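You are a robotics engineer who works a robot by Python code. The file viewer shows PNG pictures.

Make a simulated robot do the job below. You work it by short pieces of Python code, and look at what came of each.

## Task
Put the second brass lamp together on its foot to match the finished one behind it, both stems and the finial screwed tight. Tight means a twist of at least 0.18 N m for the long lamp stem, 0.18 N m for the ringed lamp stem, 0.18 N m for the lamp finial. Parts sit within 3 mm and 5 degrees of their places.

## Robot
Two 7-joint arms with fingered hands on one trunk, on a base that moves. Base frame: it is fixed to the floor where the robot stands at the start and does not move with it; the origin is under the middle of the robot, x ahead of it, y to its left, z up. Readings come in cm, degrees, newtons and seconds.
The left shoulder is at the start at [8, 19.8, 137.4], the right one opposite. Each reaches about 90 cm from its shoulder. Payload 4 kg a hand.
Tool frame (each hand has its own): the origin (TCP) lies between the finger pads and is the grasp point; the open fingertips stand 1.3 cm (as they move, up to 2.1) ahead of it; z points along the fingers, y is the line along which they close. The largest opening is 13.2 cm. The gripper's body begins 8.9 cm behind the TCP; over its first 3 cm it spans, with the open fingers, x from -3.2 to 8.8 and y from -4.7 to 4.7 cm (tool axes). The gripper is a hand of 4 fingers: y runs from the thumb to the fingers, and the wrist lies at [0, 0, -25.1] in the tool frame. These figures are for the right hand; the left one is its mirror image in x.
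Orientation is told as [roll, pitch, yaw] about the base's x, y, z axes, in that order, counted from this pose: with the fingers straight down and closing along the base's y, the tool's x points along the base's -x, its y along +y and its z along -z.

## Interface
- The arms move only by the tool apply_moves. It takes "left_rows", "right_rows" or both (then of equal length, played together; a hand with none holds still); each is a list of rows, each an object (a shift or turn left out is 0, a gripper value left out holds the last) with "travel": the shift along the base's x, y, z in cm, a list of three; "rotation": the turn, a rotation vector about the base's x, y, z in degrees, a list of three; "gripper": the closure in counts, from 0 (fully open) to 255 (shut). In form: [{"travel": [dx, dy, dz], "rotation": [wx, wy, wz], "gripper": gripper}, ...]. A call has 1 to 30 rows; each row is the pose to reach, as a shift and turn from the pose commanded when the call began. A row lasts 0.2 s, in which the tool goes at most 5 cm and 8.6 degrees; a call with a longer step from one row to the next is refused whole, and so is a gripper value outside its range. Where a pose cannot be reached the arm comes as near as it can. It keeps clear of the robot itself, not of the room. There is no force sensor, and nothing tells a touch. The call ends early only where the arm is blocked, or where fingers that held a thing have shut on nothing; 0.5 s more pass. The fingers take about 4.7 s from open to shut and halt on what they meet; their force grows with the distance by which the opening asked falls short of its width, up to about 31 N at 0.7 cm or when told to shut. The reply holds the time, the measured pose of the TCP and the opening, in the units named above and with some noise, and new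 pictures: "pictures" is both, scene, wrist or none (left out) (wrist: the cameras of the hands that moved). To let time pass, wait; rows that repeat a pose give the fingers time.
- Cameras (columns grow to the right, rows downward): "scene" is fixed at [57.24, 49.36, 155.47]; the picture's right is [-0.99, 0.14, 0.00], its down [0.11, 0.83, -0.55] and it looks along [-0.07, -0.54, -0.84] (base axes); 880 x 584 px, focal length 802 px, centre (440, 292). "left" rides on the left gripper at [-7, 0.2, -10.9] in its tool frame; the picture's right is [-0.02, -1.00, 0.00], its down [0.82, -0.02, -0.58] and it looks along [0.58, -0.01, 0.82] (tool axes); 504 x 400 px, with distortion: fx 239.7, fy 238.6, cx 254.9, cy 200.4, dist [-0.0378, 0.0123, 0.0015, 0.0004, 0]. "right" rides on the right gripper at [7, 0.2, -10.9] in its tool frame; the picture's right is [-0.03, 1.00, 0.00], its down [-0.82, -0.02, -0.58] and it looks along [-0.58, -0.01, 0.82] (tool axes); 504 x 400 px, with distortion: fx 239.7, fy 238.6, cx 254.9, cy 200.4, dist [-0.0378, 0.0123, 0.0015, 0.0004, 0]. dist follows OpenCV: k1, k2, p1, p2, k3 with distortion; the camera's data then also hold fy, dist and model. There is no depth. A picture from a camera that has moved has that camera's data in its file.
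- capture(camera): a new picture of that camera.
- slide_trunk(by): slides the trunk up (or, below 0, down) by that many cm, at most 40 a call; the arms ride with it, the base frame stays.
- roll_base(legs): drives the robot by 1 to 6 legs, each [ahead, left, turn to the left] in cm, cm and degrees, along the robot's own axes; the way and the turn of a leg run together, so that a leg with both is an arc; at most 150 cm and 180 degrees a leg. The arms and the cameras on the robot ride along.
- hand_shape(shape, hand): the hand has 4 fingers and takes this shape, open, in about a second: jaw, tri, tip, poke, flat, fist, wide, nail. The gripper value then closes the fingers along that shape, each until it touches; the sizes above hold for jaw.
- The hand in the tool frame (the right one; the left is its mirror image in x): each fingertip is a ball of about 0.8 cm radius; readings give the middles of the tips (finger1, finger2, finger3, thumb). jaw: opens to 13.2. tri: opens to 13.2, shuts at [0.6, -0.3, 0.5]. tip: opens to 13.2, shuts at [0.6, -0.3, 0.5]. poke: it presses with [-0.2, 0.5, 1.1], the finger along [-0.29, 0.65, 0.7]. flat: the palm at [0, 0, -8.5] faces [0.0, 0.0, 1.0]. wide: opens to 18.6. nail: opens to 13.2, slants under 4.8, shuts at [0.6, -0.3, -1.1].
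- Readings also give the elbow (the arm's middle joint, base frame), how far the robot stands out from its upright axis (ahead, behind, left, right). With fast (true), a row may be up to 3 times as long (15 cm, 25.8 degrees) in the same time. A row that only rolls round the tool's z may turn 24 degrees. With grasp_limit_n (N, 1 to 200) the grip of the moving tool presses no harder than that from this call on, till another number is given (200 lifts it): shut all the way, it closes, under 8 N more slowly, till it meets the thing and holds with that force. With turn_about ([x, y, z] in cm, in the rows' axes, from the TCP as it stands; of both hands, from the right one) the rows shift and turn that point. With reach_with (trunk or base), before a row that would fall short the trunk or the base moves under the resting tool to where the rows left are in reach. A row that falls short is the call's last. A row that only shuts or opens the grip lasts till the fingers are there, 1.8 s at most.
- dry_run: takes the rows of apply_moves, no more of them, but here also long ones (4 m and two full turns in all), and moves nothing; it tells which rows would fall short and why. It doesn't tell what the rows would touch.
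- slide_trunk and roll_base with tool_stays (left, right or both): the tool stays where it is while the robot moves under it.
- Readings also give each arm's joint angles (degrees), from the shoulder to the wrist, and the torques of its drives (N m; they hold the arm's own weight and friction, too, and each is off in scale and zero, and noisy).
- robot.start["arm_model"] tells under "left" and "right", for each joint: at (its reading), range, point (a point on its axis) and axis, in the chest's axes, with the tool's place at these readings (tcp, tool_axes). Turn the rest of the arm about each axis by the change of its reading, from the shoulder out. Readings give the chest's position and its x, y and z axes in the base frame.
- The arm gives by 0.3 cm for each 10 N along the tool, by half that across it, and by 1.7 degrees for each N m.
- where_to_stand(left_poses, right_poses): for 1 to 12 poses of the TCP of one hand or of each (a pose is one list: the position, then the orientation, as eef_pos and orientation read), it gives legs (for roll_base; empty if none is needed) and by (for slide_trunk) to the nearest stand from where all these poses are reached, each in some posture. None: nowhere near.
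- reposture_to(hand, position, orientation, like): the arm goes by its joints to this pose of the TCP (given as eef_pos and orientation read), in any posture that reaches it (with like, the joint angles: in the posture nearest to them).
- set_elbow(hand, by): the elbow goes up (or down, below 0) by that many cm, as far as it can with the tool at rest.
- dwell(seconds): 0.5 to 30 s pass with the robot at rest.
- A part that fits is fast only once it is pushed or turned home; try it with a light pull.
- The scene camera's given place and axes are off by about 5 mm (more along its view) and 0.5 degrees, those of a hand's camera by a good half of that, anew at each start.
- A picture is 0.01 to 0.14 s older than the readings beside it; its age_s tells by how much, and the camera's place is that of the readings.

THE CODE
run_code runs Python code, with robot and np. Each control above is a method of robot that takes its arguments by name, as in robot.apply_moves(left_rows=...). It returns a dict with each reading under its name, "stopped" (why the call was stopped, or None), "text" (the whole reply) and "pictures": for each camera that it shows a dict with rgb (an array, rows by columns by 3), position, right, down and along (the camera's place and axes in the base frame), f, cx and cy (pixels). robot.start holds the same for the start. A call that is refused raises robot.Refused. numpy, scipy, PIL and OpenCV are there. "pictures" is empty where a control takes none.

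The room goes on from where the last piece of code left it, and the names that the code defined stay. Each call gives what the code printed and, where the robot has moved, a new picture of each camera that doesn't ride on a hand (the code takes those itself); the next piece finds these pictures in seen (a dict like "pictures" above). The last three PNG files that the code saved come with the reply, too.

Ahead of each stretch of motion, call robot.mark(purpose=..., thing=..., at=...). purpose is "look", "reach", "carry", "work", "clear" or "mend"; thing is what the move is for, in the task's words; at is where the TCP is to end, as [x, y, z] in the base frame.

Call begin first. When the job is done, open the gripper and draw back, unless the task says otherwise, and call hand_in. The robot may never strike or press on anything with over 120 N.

Request:
begin()

```text
The code runs in /workdir/runs/start0.
time_s: 0.0
left_eef_pos: [39.13, 23.91, 95.85]
left_orientation: [0.1, 0.0, 0.1]
left_gripper_width: 13.2
left_shape: jaw
left_fingertips: [[-1.82, 7.44, 0.54], [1.88, 7.43, 0.57], [1.78, -7.33, 0.49], [-1.84, -7.42, 0.5]]
left_joint angles: [7.4, -39.0, 73.4, 78.5, 60.3, -148.3, 142.9]
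left_joint torques: [-0.07, 4.64, 11.2, 5.29, 0.07, 0.11, -0.05]
left_elbow: [10.07, 19.78, 112.45]
right_eef_pos: [37.52, -10.32, 102.03]
right_orientation: [-0.2, 0.1, 0.0]
right_gripper_width: 13.21
right_shape: jaw
right_fingertips: [[1.8, 7.37, 0.45], [-1.81, 7.42, 0.52], [-1.75, -7.41, 0.57], [1.82, -7.47, 0.52]]
right_joint angles: [-17.8, -45.8, 89.8, 74.0, 105.8, 163.9, 33.6]
right_joint torques: [0.44, 6.32, 13.4, 4.54, 0.05, 0.03, -0.01]
right_elbow: [10.08, -18.91, 116.19]
trunk travel left (down, up): [-78.4, 5.6]
robot x, y, heading: [-0.06, 0.2, -0.3]
stands out: [48.7, 27.5, 32.2, 30.3]
chest position: [0.12, -0.06, 137.42]
chest axes: [[1.0, 0.0, -0.0011], [0.0, 1.0, -0.0002], [0.0011, 0.0002, 1.0]]
at 0 s; pictures: scene
```

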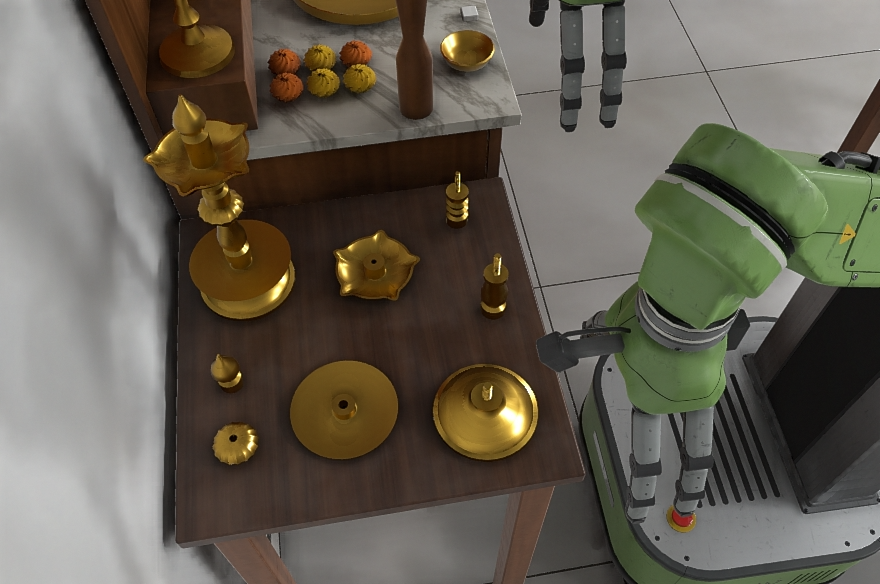

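```python
from PIL import Image
import cv2, json
print({k:v for k,v in robot.start.items() if k not in('pictures','text')})
P={}
for c in ['scene','left','right']:
    r=robot.capture(camera=c)
    p=r['pictures'][c]; P[c]=p
    print(c,{k:v for k,v in p.items() if k!='rgb'})
im=Image.fromarray(P['scene']['rgb'])
im.crop((130,70,600,500)).resize((1880,1720),Image.LANCZOS).save('s.png')
Image.fromarray(P['left']['rgb']).resize((1008,800),Image.LANCZOS).save('l.png')
Image.fromarray(P['right']['rgb']).resize((1008,800),Image.LANCZOS).save('r.png')
```

```text
{'stopped': None, 'time_s': 0.0, 'left_eef_pos': [39.13, 23.91, 95.85], 'left_orientation': [0.1, 0.0, 0.1], 'left_gripper_width': 13.2, 'left_shape': 'jaw', 'left_fingertips': [[-1.82, 7.44, 0.54], [1.88, 7.43, 0.57], [1.78, -7.33, 0.49], [-1.84, -7.42, 0.5]], 'left_joint angles': [7.4, -39.0, 73.4, 78.5, 60.3, -148.3, 142.9], 'left_joint torques': [-0.07, 4.64, 11.2, 5.29, 0.07, 0.11, -0.05], 'left_elbow': [10.07, 19.78, 112.45], 'right_eef_pos': [37.52, -10.32, 102.03], 'right_orientation': [-0.2, 0.1, 0.0], 'right_gripper_width': 13.21, 'right_shape': 'jaw', 'right_fingertips': [[1.8, 7.37, 0.45], [-1.81, 7.42, 0.52], [-1.75, -7.41, 0.57], [1.82, -7.47, 0.52]], 'right_joint angles': [-17.8, -45.8, 89.8, 74.0, 105.8, 163.9, 33.6], 'right_joint torques': [0.44, 6.32, 13.4, 4.54, 0.05, 0.03, -0.01], 'right_elbow': [10.08, -18.91, 116.19], 'trunk travel left (down, up)': [-78.4, 5.6], 'robot x, y, heading': [-0.06, 0.2, -0.3], 'stands out': [48.7, 27.5, 32.2, 30.3], 'chest position': [0.12, -0.06, 137.42], 'chest axes': [[1.0, 0.0, -0.0011], [0.0, 1.0, -0.0002], [0.0011, 0.0002, 1.0]], 'arm_model': {'left': {'at': [7.45, -39.03, 73.39, 78.54, 60.32, -148.26, 142.87], 'range': [[-107.0, 107.0], [-66.0, 124.0], [-26.0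, 95.0], [2.0, 147.0], [-164.0, 164.0], [-164.0, 164.0], [-172.0, 172.0]], 'point': [[7.84, 19.72, 10.03], [7.85, 19.72, 0.03], [-2.62, 18.36, -13.03], [9.74, 19.97, -24.85], [20.05, 21.32, -24.36], [38.99, 23.8, -16.27], [39.01, 23.81, -23.27]], 'axis': [[-0.0011, -0.0002, 1.0], [0.1296, -0.9916, -0.0001], [0.1296, -0.9916, -0.0001], [0.1296, -0.9916, -0.0001], [-0.9131, -0.1194, -0.39], [-0.692, -0.523, 0.4977], [-0.0025, -0.0015, 1.0]], 'slides': [False, False, False, False, False, False, False], 'tcp': [39.05, 23.83, -41.4], 'tool_axes': [[-1.0, 0.0007, -0.0025], [0.0007, 1.0, 0.0015], [0.0025, 0.0015, -1.0]]}, 'right': {'at': [-17.82, -45.79, 89.79, 74.04, 105.82, 163.86, 33.64], 'range': [[-107.0, 107.0], [-66.0, 124.0], [-26.0, 95.0], [2.0, 147.0], [-164.0, 164.0], [-164.0, 164.0], [-172.0, 172.0]], 'point': [[7.84, -19.78, 10.02], [7.85, -19.78, 0.02], [-3.6, -23.46, -11.71], [9.99, -19.1, -21.27], [19.8, -15.94, -19.84], [37.23, -10.34, -10.07], [37.23, -10.34, -17.07]], 'axis': [[0.0011, 0.0002, -1.0], [0.3061, -0.952, 0.0001], [0.3061, -0.952, 0.0001], [0.3061, -0.952, 0.0001], [0.8397, 0.2701, 0.4711], [0.7214, 0.4799, -0.4992], [0.0011, 0.0002, -1.0]], 'slides': [False, False, False, False, False, False, False], 'tcp': [37.26, -10.33, -35.2], 'tool_axes': [[-1.0, 0.0, -0.0011], [0.0, 1.0, 0.0002], [0.0011, 0.0002, -1.0]]}}}
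scene {'position': array([ 57.24,  49.36, 155.47]), 'right': array([-0.9907,  0.1359,  0.    ]), 'down': array([ 0.1137,  0.8285, -0.5484]), 'along': array([-0.0745, -0.5433, -0.8362]), 'f': 802.3, 'cx': 440.0, 'cy': 292.0, 'age_s': 0.065}
left {'position': array([ 46.24,  23.99, 106.68]), 'right': array([ 2.240e-02, -9.998e-01, -5.000e-04]), 'down': array([-0.8169, -0.0186,  0.5765]), 'along': array([-0.5764, -0.0126, -0.817 ]), 'f': 239.7, 'cx': 254.9, 'cy': 200.4, 'fy': 238.6, 'dist': array([-0.0378,  0.0123,  0.0015,  0.0004,  0.    ]), 'model': 'radial', 'age_s': 0.05}
right {'position': array([ 30.48, -10.23, 112.73]), 'right': array([2.580e-02, 9.997e-01, 7.000e-04]), 'down': array([ 0.8167, -0.0214,  0.5768]), 'along': array([ 0.5766, -0.0143, -0.8169]), 'f': 239.7, 'cx': 254.9, 'cy': 200.4, 'fy': 238.6, 'dist': array([-0.0378,  0.0123,  0.0015,  0.0004,  0.    ]), 'model': 'radial', 'age_s': 0.019}
at 0 s; pictures: s.png, l.png, r.png
```

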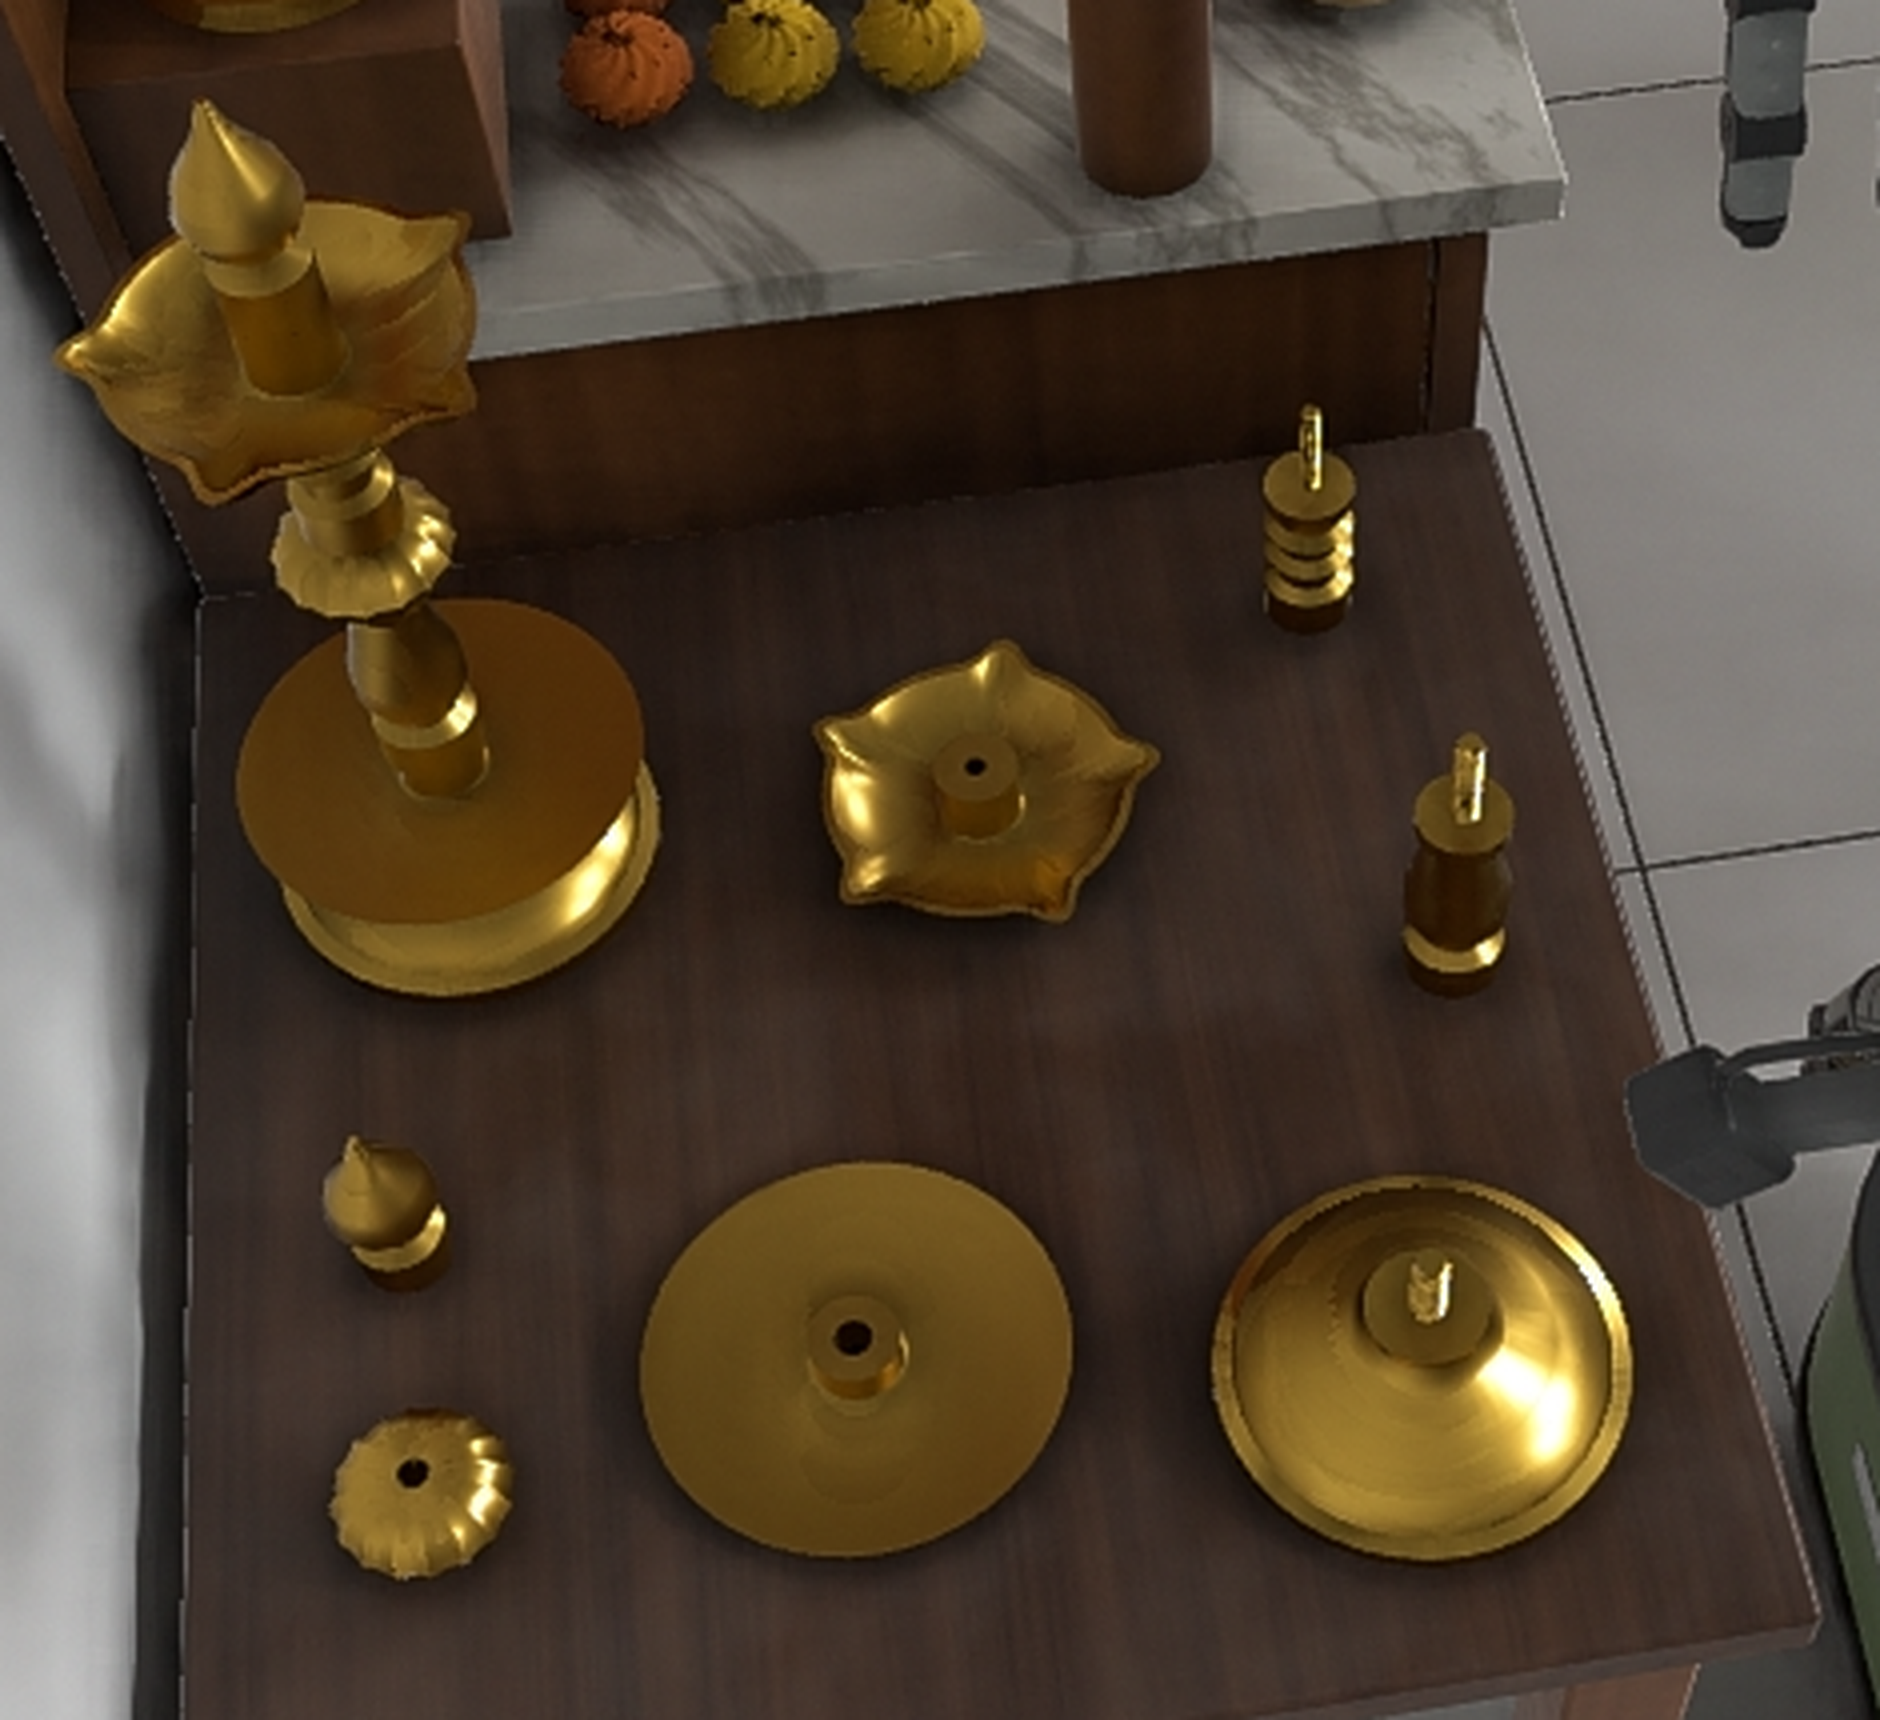

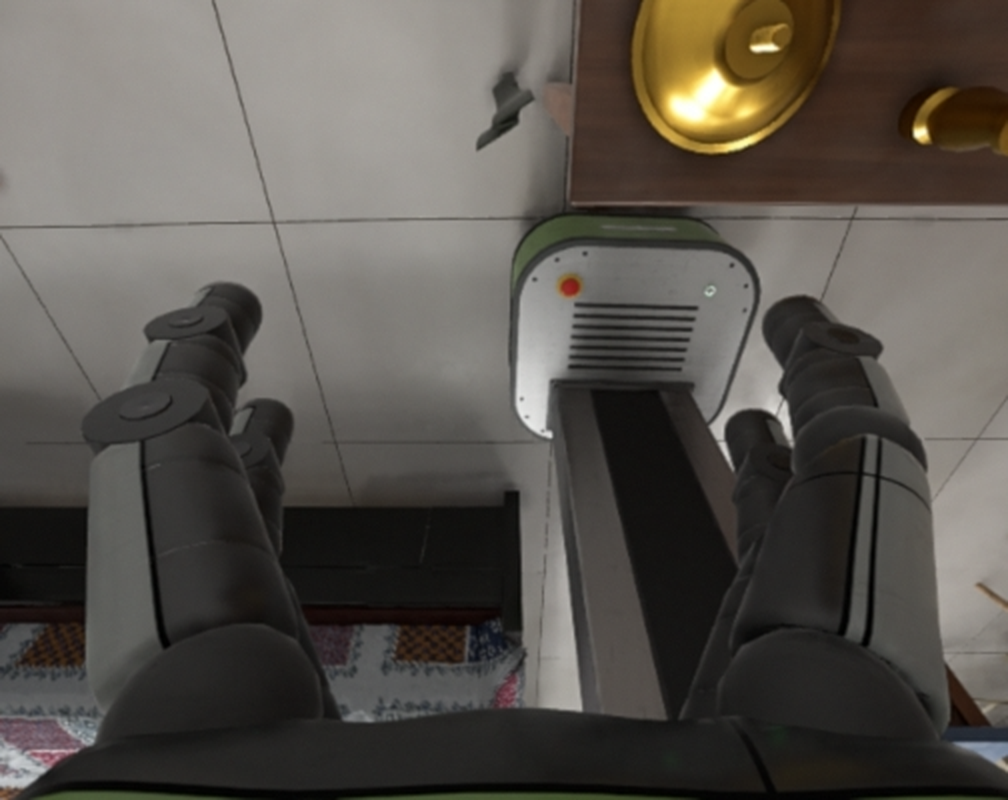

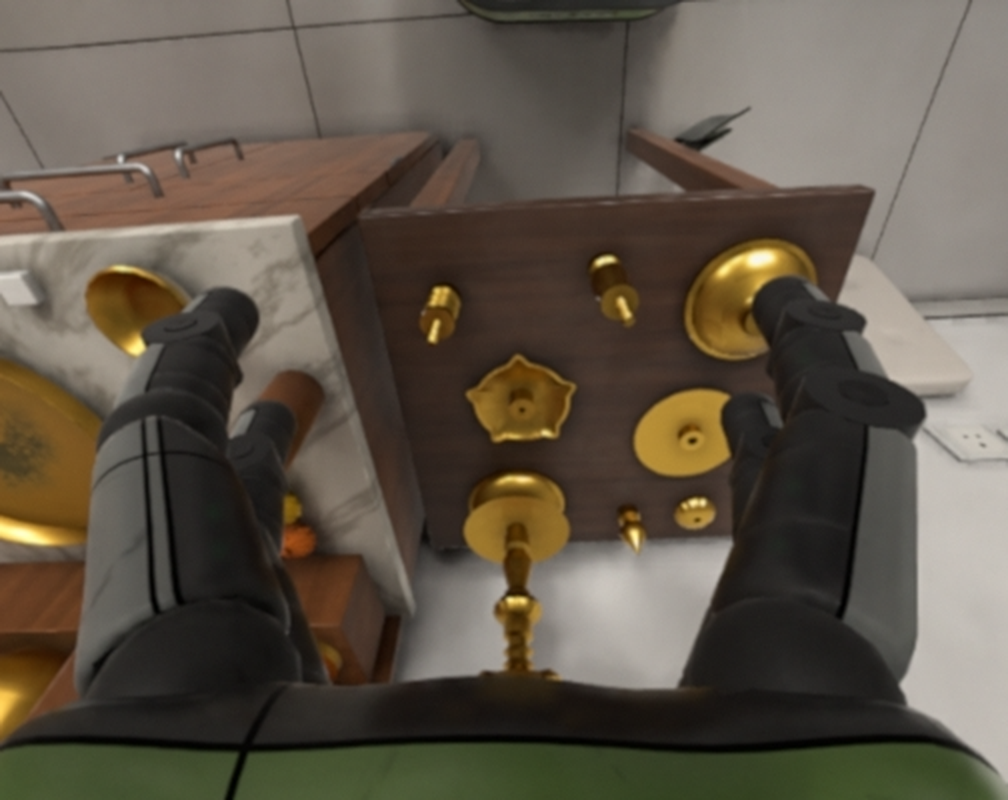

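```python
from scipy.spatial.transform import Rotation as Rot
from scipy.optimize import least_squares
def cap(c,n=4):
    ps=[robot.capture(camera=c)['pictures'][c] for _ in range(n)]
    p=dict(ps[0]); p['rgb']=np.mean([q['rgb'].astype(float) for q in ps],0).round().astype(np.uint8)
    for k in ['position','right','down','along']: p[k]=np.mean([q[k] for q in ps],0)
    return p
def Kd(p):
    return np.array([[p['f'],0,p['cx']],[0,p.get('fy',p['f']),p['cy']],[0,0,1.]]), np.array(p.get('dist',np.zeros(5)),float)
def Rc(p):
    M=np.array([p['right'],p['down'],p['along']],float); u,s,vt=np.linalg.svd(M); return u@vt
def ray(p,uv):
    K,d=Kd(p); x=cv2.undistortPoints(np.array([[uv]],float),K,d)[0,0]
    v=Rc(p).T@np.array([x[0],x[1],1.]); return np.array(p['position'],float), v/np.linalg.norm(v)
def proj(p,X):
    K,d=Kd(p); X=np.atleast_2d(np.array(X,float)); Y=(X-p['position'])@Rc(p).T
    return cv2.projectPoints(Y,np.zeros(3),np.zeros(3),K,d)[0][:,0]
def onz(p,uv,z):
    o,v=ray(p,uv); return o+v*(z-o[2])/v[2]
def tri(obs):
    A=np.zeros((3,3));b=np.zeros(3); rs=[ray(p,uv) for p,uv in obs]
    for o,v in rs:
        M=np.eye(3)-np.outer(v,v);A+=M;b+=M@o
    X=np.linalg.solve(A,b)
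    return X,[round(float(np.linalg.norm(np.cross(X-o,v))),2) for o,v in rs]
from PIL import ImageDraw
def crop(p,box,s,name,pts=None,grid=10,gamma=1.0,curves=None):
    a=p['rgb'] if isinstance(p,dict) else p
    a=(255*(a/255.)**gamma).astype(np.uint8)
    im=Image.fromarray(a).crop(box).resize(((box[2]-box[0])*s,(box[3]-box[1])*s),Image.BICUBIC)
    d=ImageDraw.Draw(im)
    f=lambda u,v:((u-box[0]+.5)*s,(v-box[1]+.5)*s)
    if grid:
        for u in range((box[0]//grid+1)*grid,box[2],grid):
            x,_=f(u,0); d.line([(x,0),(x,8)],fill='cyan'); d.text((x+2,8),str(u),fill='cyan')
            for v in range((box[1]//grid+1)*grid,box[3],grid):
                x,y=f(u,v); d.point([(x,y),(x+1,y),(x-1,y),(x,y+1),(x,y-1)],fill='cyan')
        for v in range((box[1]//grid+1)*grid,box[3],grid):
            _,y=f(0,v); d.line([(0,y),(8,y)],fill='cyan'); d.text((10,y-5),str(v),fill='cyan')
    if pts is not None:
        for u,v in pts:
            x,y=f(u,v); d.ellipse([x-2,y-2,x+2,y+2],fill='red')
    if curves is not None:
        for c in curves: d.line([f(*q) for q in c],fill=(255,0,255),width=1)
    if name: im.save(name)
    return im
np.set_printoptions(precision=2,suppress=True,linewidth=150)
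S0=cap('scene',8);L0=cap('left',8);R0=cap('right',8)
crop(S0,(135,85,315,330),6,'a.png',gamma=.7)
crop(R0,(190,100,420,350),6,'b.png',gamma=.7)
crop(S0,(410,160,560,470),5,'c.png',gamma=.7)
print(L0['position'],R0['position'])
```

```text
[ 46.24  23.99 106.68] [ 30.48 -10.23 112.73]
at 0 s; pictures: a.png, b.png, c.png
```

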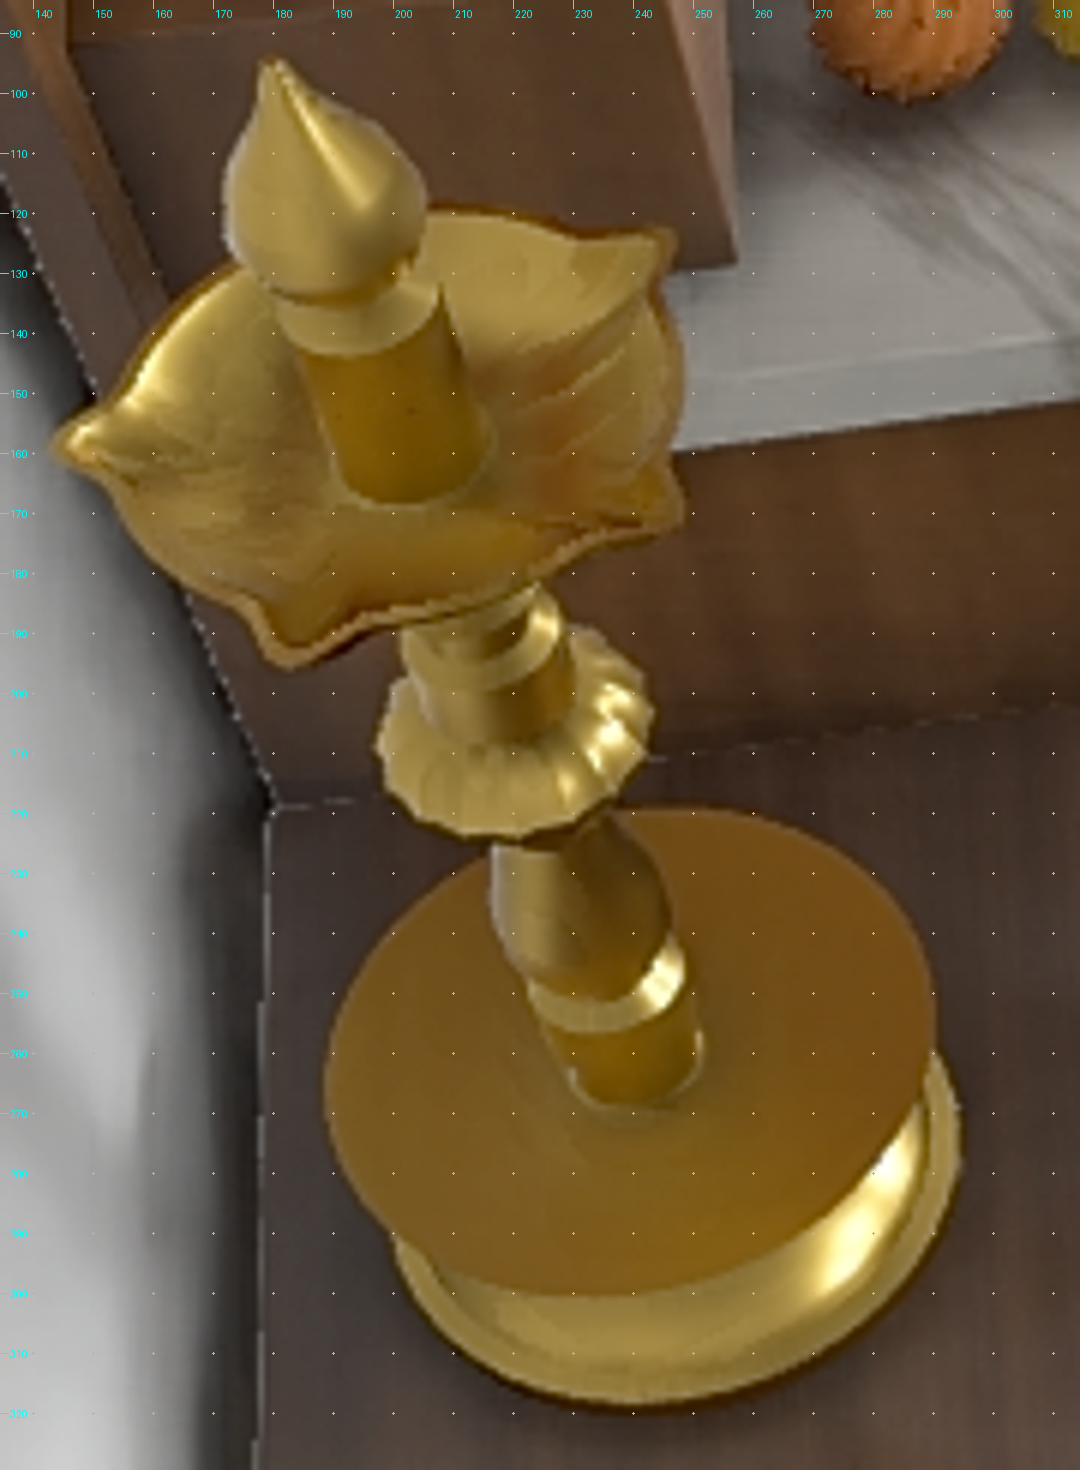

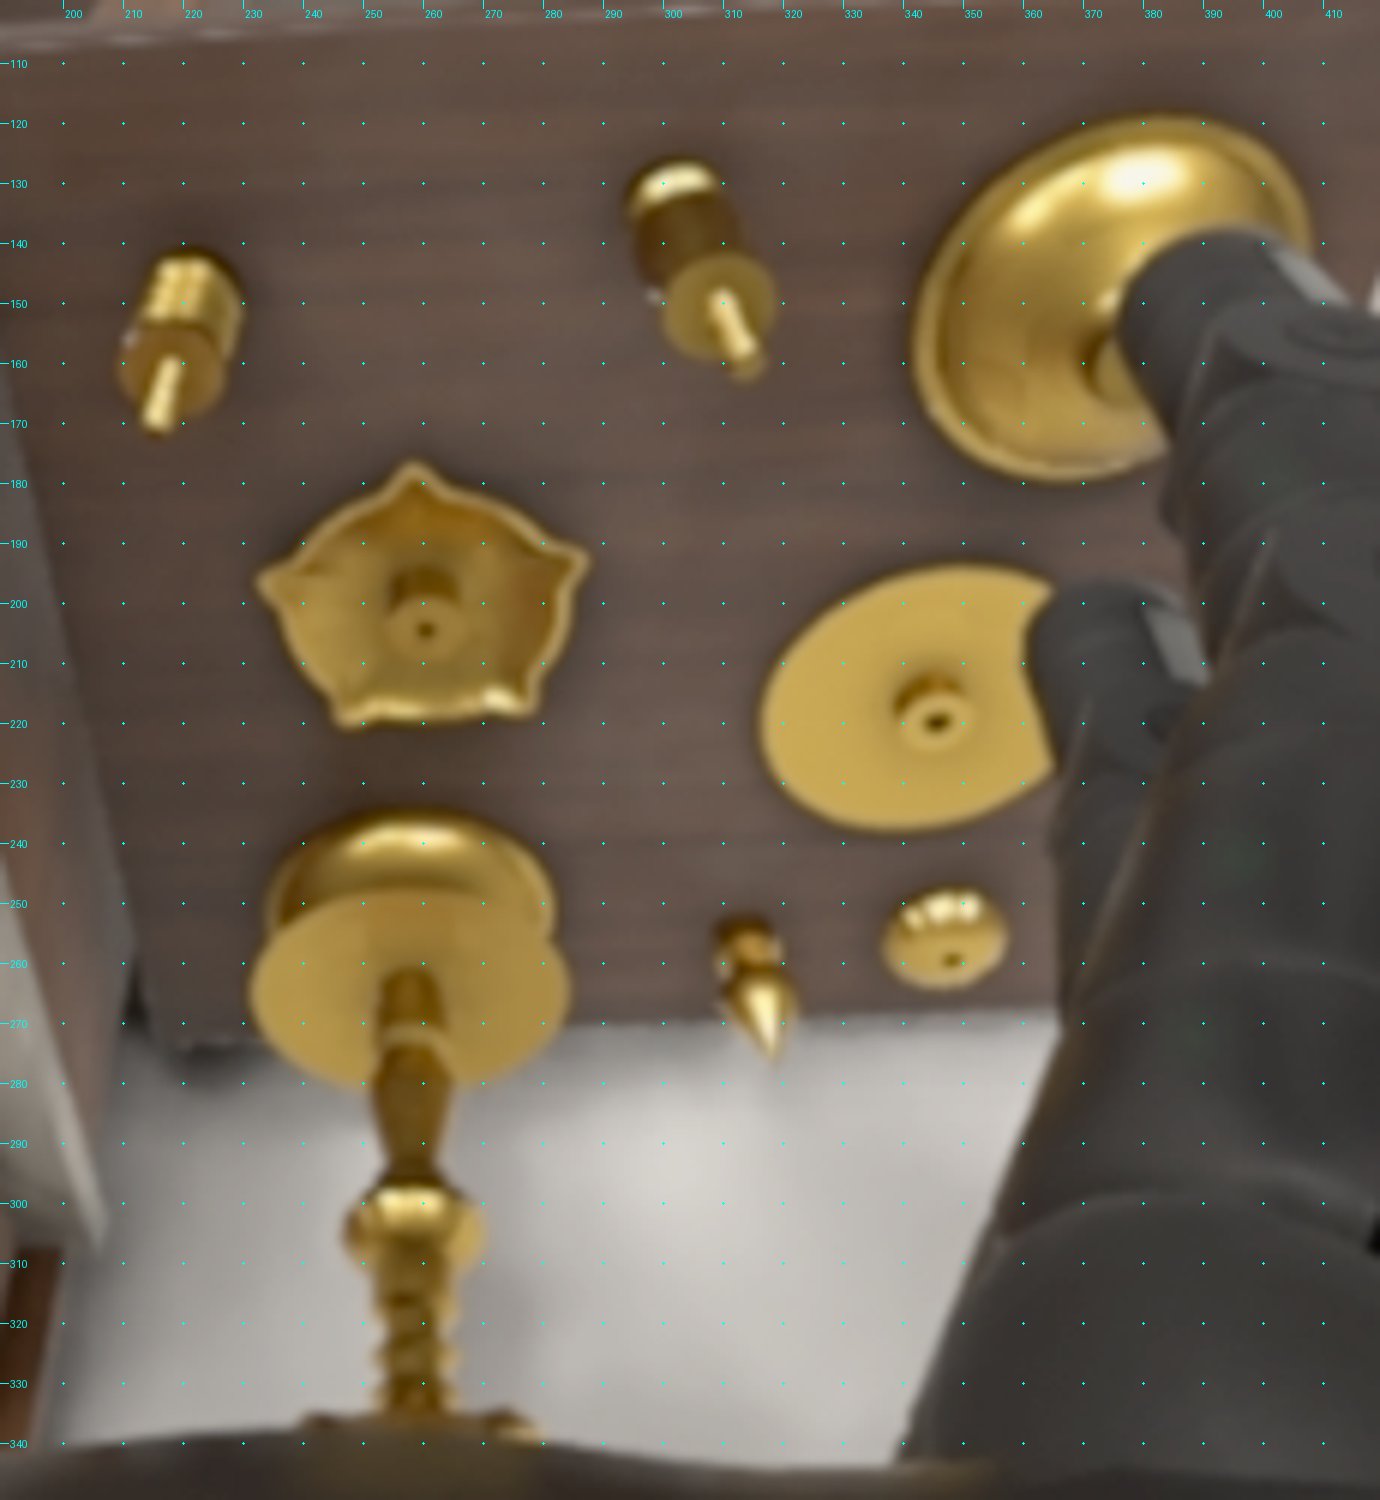

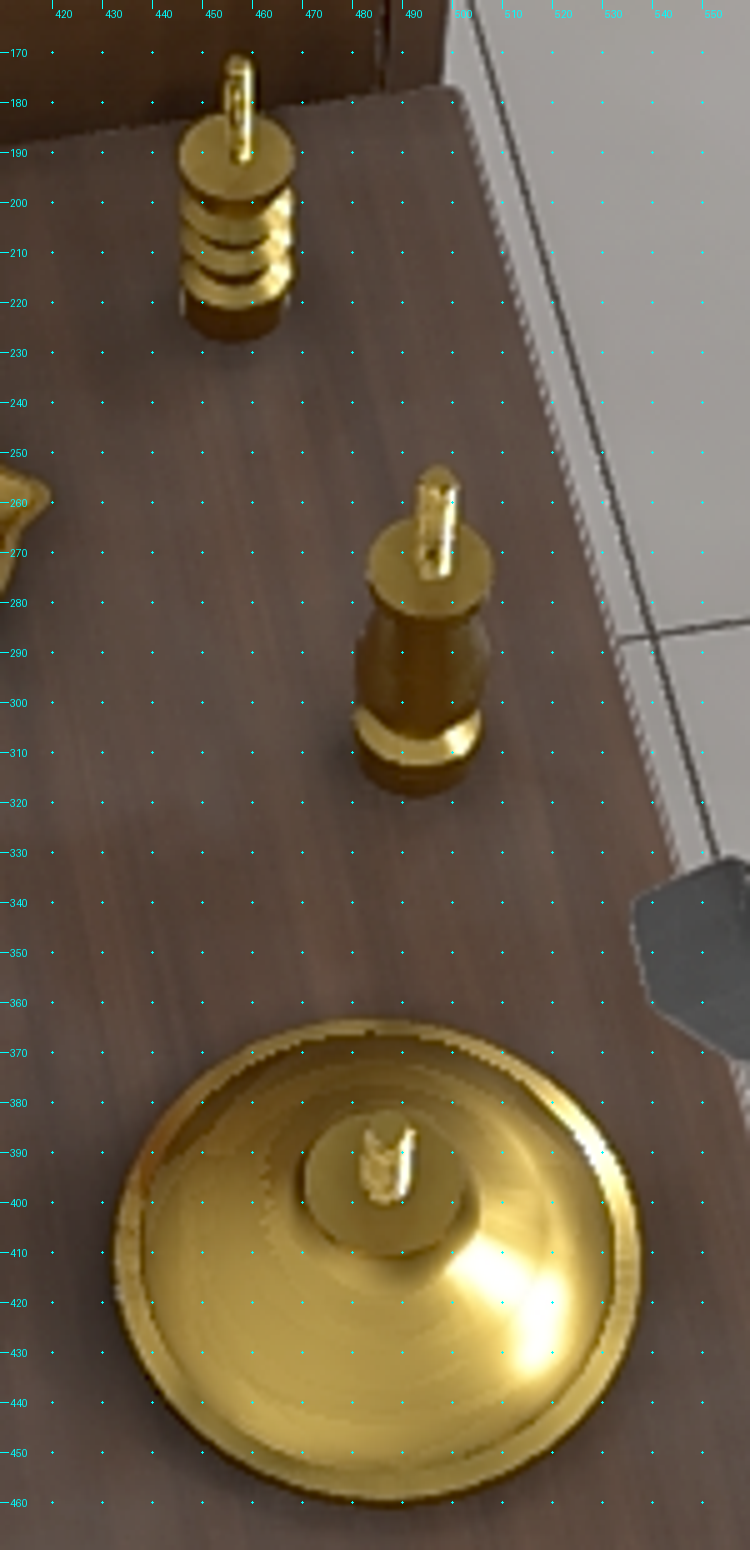

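```python
crop(S0,(195,340,410,475),7,'a.png',gamma=.7)
crop(S0,(320,220,430,315),10,'b.png',gamma=.7)
crop(L0,(275,0,504,115),7,'c.png',gamma=.7)
for n,a,b in [('bowl hole',(373.2,261.2),(260.4,204.4)),('plate hole',(343,403.8),(345.6,219.8)),('knob hole',(232.8,437.7),(348.1,259.4)),('fin tip',(217.8,354),(318.6,276.5)),('long sh',(495.5,273),(309.3,150.7)),('ring sh',(456.8,191),(218,161.3)),('long tip',(497,255.5),(313.8,160)),('ring tip',(457.3,172.5),(215.5,169.7)),('tbl corner',(501.5,177),(181,108.5)),('tbl corner2',(583.5,473.5),(437,96))]:
    print(n,*tri([(S0,a),(R0,b)]))
```

```text
bowl hole [57.96 -9.48 74.44] [0.57, 0.57]
plate hole [63.28  8.77 73.21] [0.71, 0.71]
knob hole [75.35 11.49 73.83] [0.65, 0.65]
fin tip [75.95  3.42 78.23] [0.53, 0.53]
long sh [44.37 -2.17 79.6 ] [0.73, 0.73]
ring sh [ 46.55 -16.07  78.28] [0.57, 0.57]
long tip [44.33 -2.22 82.93] [0.68, 0.68]
ring tip [ 46.43 -16.09  81.57] [0.43, 0.43]
tbl corner [ 39.51 -21.85  73.27] [0.57, 0.57]
tbl corner2 [38.4  19.95 71.35] [1.02, 1.02]
at 0 s; pictures: a.png, b.png, c.png
```

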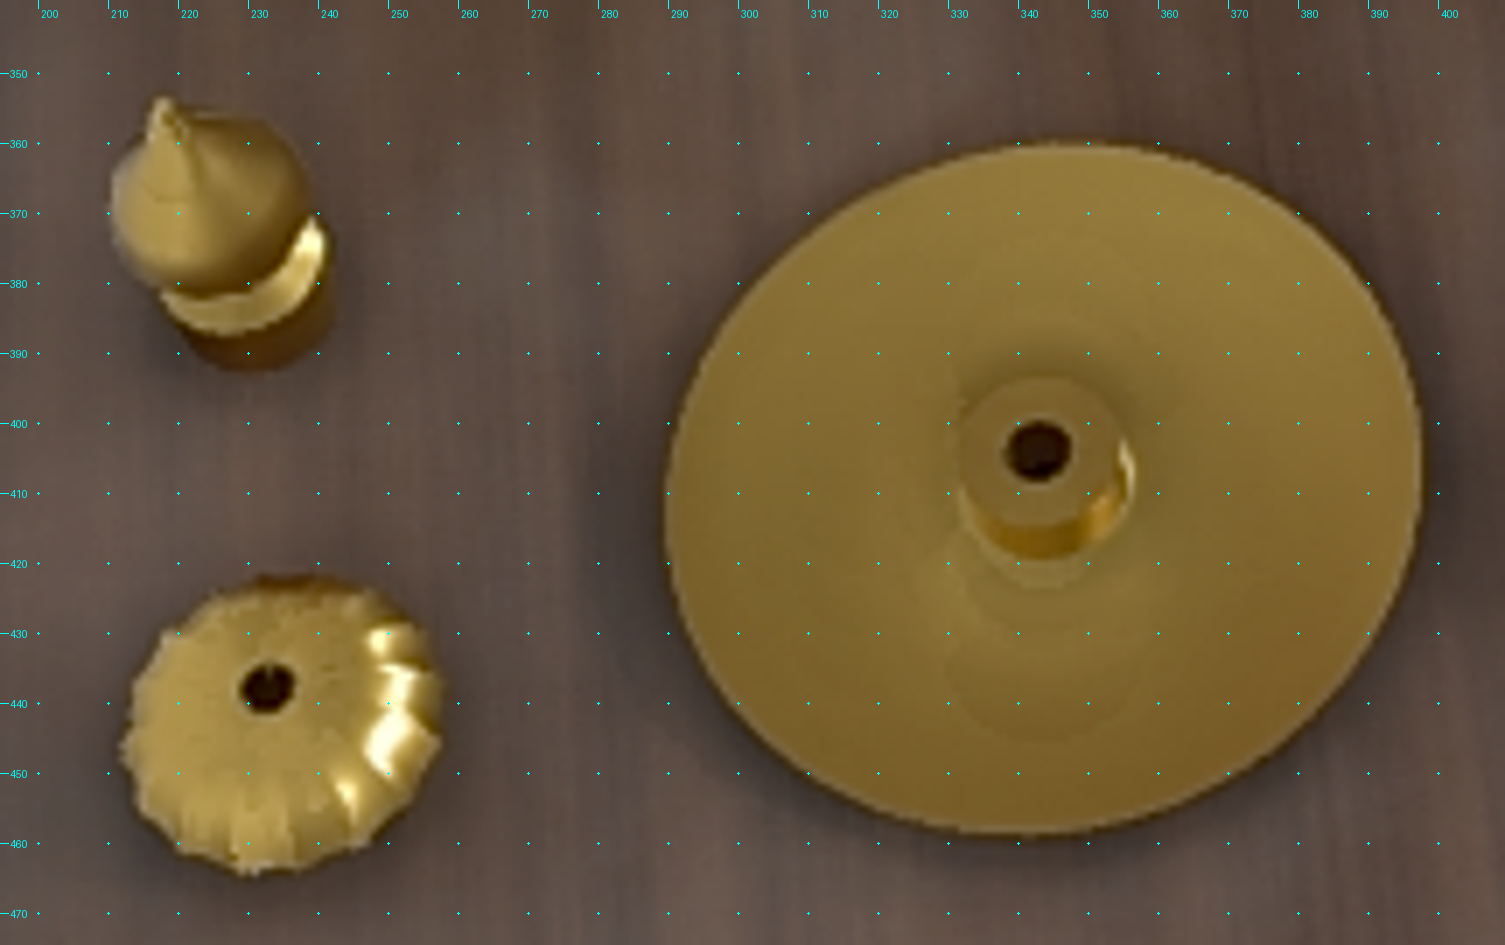

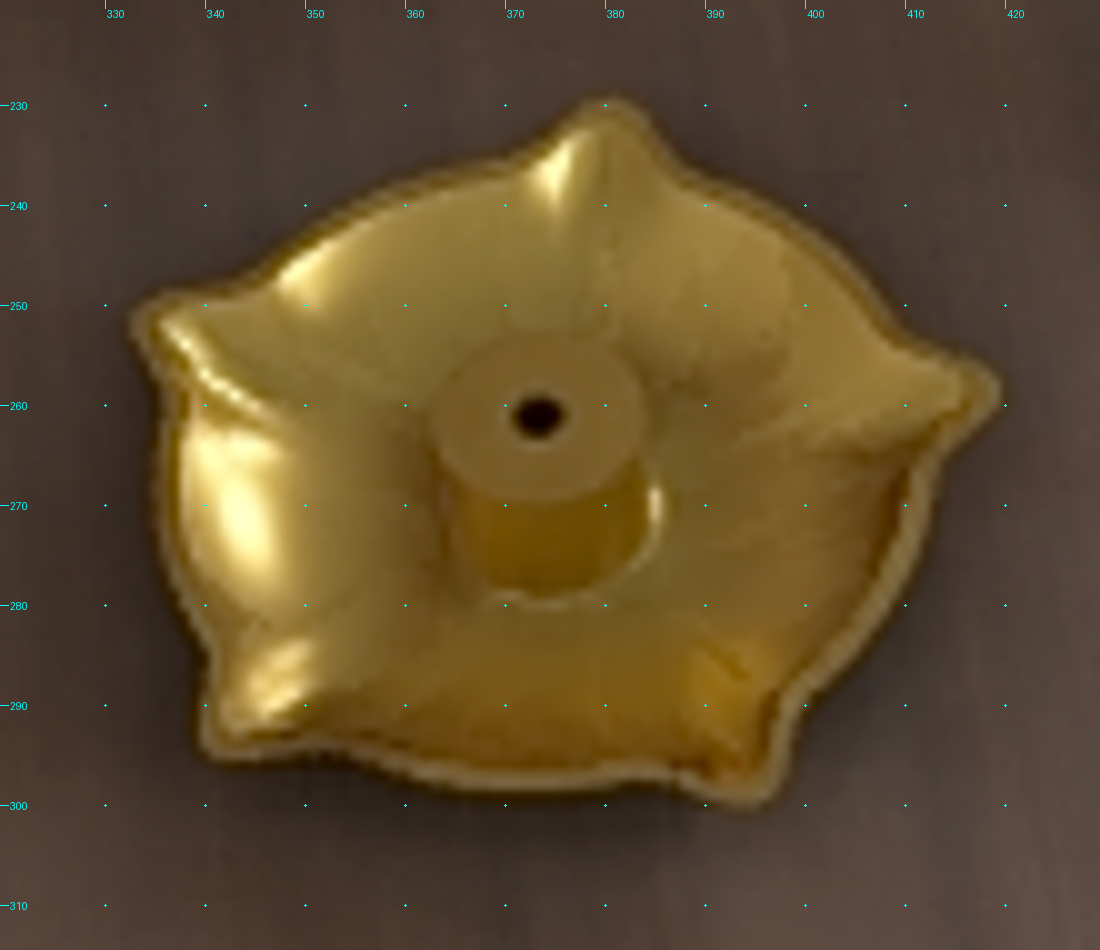

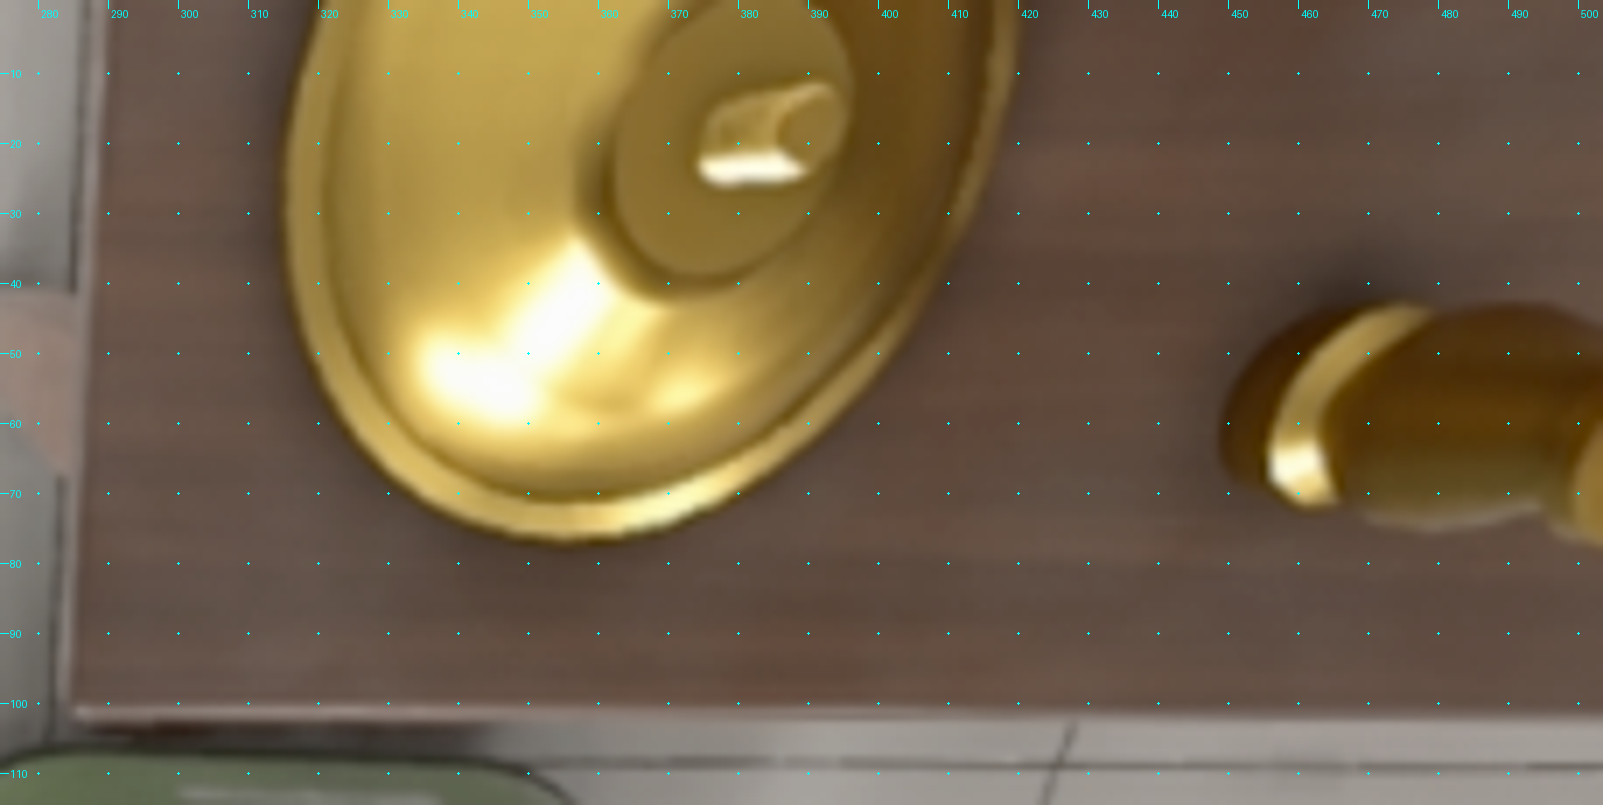

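```python
print('stud top',*tri([(S0,(487.3,385.5)),(L0,(390.5,17.7))]))
print('foot top',*tri([(S0,(486.2,396)),(L0,(379.2,18.5))]))
print('corner',*tri([(S0,(583.5,473.5)),(L0,(285.5,101.5))]))
a=robot.capture(camera='left'); b=robot.capture(camera='left')
print(a.keys()); print(a['text'])
print(np.abs(a['pictures']['left']['rgb'].astype(int)-b['pictures']['left']['rgb']).mean())
for yaw in (180,90,-90):
  Lp=[[63.3,8.8,73.5,0,0,yaw],[75.4,11.5,73.5,0,0,yaw],[76,3.4,75,0,0,yaw],[46.5,10.5,78,0,0,yaw],[46.5,10.5,103,0,0,yaw]]
  print(yaw,robot.where_to_stand(left_poses=Lp))
Rp=[[44.4,-2.2,77,0,0,0],[46.5,-16,77,0,0,0],[58,-9.5,74,0,0,0],[46.5,10.5,82,0,0,0],[46.5,10.5,103,0,0,0]]
print(robot.where_to_stand(right_poses=Rp))
print(robot.where_to_stand(left_poses=Lp,right_poses=Rp))
```

```text
stud top [47.66 13.71 83.17] [0.38, 0.38]
foot top [47.68 13.54 80.54] [0.44, 0.44]
corner [37.19 19.13 67.92] [0.54, 0.54]
dict_keys(['stopped', 'text', 'taken', 'pictures'])
taken
2.0053968253968253
180 {'stopped': None, 'text': 'legs: [[37.5, 52.5, 0.0], [0.0, 0.0, -90.0]]\nby: 0.0', 'legs': [[37.5, 52.5, 0.0], [0.0, 0.0, -90.0]], 'by': 0.0, 'pictures': {}}
90 {'stopped': None, 'text': 'legs: [[37.5, 52.5, 0.0], [0.0, 0.0, -90.0]]\nby: 0.0', 'legs': [[37.5, 52.5, 0.0], [0.0, 0.0, -90.0]], 'by': 0.0, 'pictures': {}}
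-90 {'stopped': None, 'text': 'legs: [[37.5, 52.5, 0.0], [0.0, 0.0, -90.0]]\nby: 0.0', 'legs': [[37.5, 52.5, 0.0], [0.0, 0.0, -90.0]], 'by': 0.0, 'pictures': {}}
{'stopped': None, 'text': 'legs: [[7.5, 0.0, 0.0], [0.0, 0.0, 15.0]]\nby: 0.0', 'legs': [[7.5, 0.0, 0.0], [0.0, 0.0, 15.0]], 'by': 0.0, 'pictures': {}}
{'stopped': None, 'text': 'legs: None\nby: None', 'legs': None, 'by': None, 'pictures': {}}
at 0 s; pictures: scene
```

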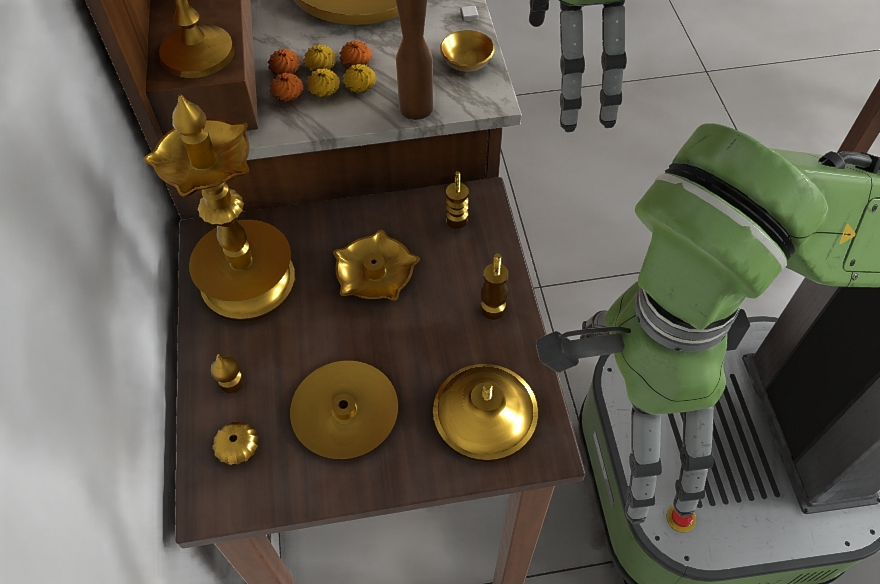

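```python
AM=robot.start['arm_model']
R00=np.diag([-1.,1,-1])
def ori2R(o): return Rot.from_euler('xyz',o,degrees=True).as_matrix()@R00
def R2ori(R): return Rot.from_matrix(R@R00.T).as_euler('xyz',degrees=True)
def fk(h,q,allp=False):
    m=AM[h]; R=np.eye(3); t=np.zeros(3); pts=[];axs=[]
    for i in range(7):
        a=np.array(m['axis'][i]);a=a/np.linalg.norm(a); p=np.array(m['point'][i])
        pts.append(R@p+t); axs.append(R@a)
        Ri=Rot.from_rotvec(a*np.radians(q[i]-m['at'][i])).as_matrix()
        t=t+R@(p-Ri@p); R=R@Ri
    P_=R@np.array(m['tcp'])+t; RR=R@np.array(m['tool_axes']).T
    return (P_,RR,np.array(pts),np.array(axs)) if allp else (P_,RR)
def ik(h,pos,R,chest,q0,head=0):
    m=AM[h]; lo,hi=np.array(m['range']).T; Rh=Rot.from_euler('z',head,degrees=True).as_matrix()
    pos=Rh.T@(np.array(pos)-np.array(chest)); R=Rh.T@R
    def f(q):
        p,Rq=fk(h,q); return np.r_[p-pos,30*Rot.from_matrix(Rq@R.T).as_rotvec(),0.002*(q-q0)]
    s=least_squares(f,np.clip(q0,lo+2.1,hi-2.1),bounds=(lo+2,hi-2),max_nfev=60)
    return s.x,np.linalg.norm(s.fun[:6])
qL=np.array(AM['left']['at']);qR=np.array(AM['right']['at'])
for bx in (0,8,12):
  for cz in (137,125,115,105):
    out=[]
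    for pos in [(63.3,8.8,73.5),(75.4,11.5,73.5),(76,3.4,76),(46.5,10.5,78),(46.5,10.5,103),(44.4,-2.2,77),(46.5,-16,77),(58,-9.5,74)]:
        q0=qL.copy();q0[6]-=180
        q,e=ik('left',pos,ori2R([0,0,180]),(bx,0,cz),q0); q2,e2=ik('right',pos,ori2R([0,0,0]),(bx,0,cz),qR)
        out.append((round(e,1),round(e2,1)))
    print(bx,cz,[(float(a),float(b)) for a,b in out])
# base front
print('estop',*tri([(S0,(682,517)),(L0,(284.5,143))]))
for z in (20,25,30): print(z,onz(L0,(320,121),z),onz(S0,(592,400),z),onz(L0,(320,107),z-18),onz(R0,(285,10),z-18))
crop(L0,(230,80,400,230),6,'a.png',gamma=.7)
```

```text
0 137 [(3.0, 7.1), (11.1, 15.8), (11.6, 13.0), (0.0, 0.0), (0.0, 0.0), (0.0, 0.0), (0.0, 0.0), (3.8, 0.0)]
0 125 [(0.0, 2.4), (6.6, 11.4), (7.4, 8.8), (0.0, 0.0), (6.8, 0.0), (0.0, 0.0), (0.0, 0.0), (0.0, 0.0)]
0 115 [(0.0, 0.0), (4.1, 9.0), (5.2, 6.7), (0.0, 0.0), (11.2, 4.3), (0.0, 0.0), (0.0, 0.0), (0.0, 0.0)]
0 105 [(0.0, 0.0), (2.8, 7.7), (4.2, 5.7), (3.4, 0.0), (15.3, 9.6), (1.0, 2.2), (0.0, 3.1), (0.0, 0.0)]
8 137 [(0.0, 2.2), (5.5, 10.6), (5.9, 7.4), (0.0, 0.0), (0.4, 0.0), (0.0, 0.0), (0.0, 0.0), (0.0, 0.0)]
8 125 [(0.0, 0.0), (0.8, 6.0), (1.6, 3.2), (0.0, 0.0), (9.1, 4.3), (0.0, 0.0), (0.0, 0.0), (0.0, 0.0)]
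8 115 [(0.0, 0.0), (0.0, 3.5), (0.0, 1.0), (0.0, 0.0), (16.0, 8.3), (0.0, 0.0), (0.0, 0.0), (0.0, 0.0)]
8 105 [(0.0, 0.0), (0.0, 2.2), (0.0, 0.0), (5.5, 1.3), (22.8, 12.8), (4.1, 4.6), (0.0, 4.9), (0.0, 0.0)]
12 137 [(0.0, 0.0), (2.8, 8.0), (3.2, 4.8), (0.0, 0.0), (0.6, 0.0), (0.0, 0.0), (0.0, 0.0), (0.0, 0.0)]
12 125 [(0.0, 0.0), (0.0, 3.4), (0.0, 0.4), (0.0, 0.0), (8.9, 6.5), (0.0, 0.0), (0.0, 0.0), (0.0, 0.0)]
12 115 [(0.0, 0.0), (0.0, 0.9), (0.0, 0.0), (0.0, 0.0), (15.7, 10.7), (0.0, 0.0), (0.0, 0.0), (0.0, 0.0)]
12 105 [(0.0, 0.0), (0.0, 0.0), (0.0, 0.0), (5.5, 3.1), (22.6, 14.8), (4.7, 4.9), (0.0, 4.7), (0.0, 0.6)]
estop [ 8.89 10.89 13.42] [0.64, 0.64]
20 [20.84 -0.01 20.  ] [ 20.49 -11.08  20.  ] [21.47 -3.97  2.  ] [22.95  1.06  2.  ]
25 [22.3   1.38 25.  ] [21.84 -8.85 25.  ] [22.66 -2.63  7.  ] [23.29  0.55  7.  ]
30 [23.77  2.76 30.  ] [23.2  -6.62 30.  ] [23.84 -1.29 12.  ] [23.63  0.04 12.  ]
at 0 s; pictures: a.png
```

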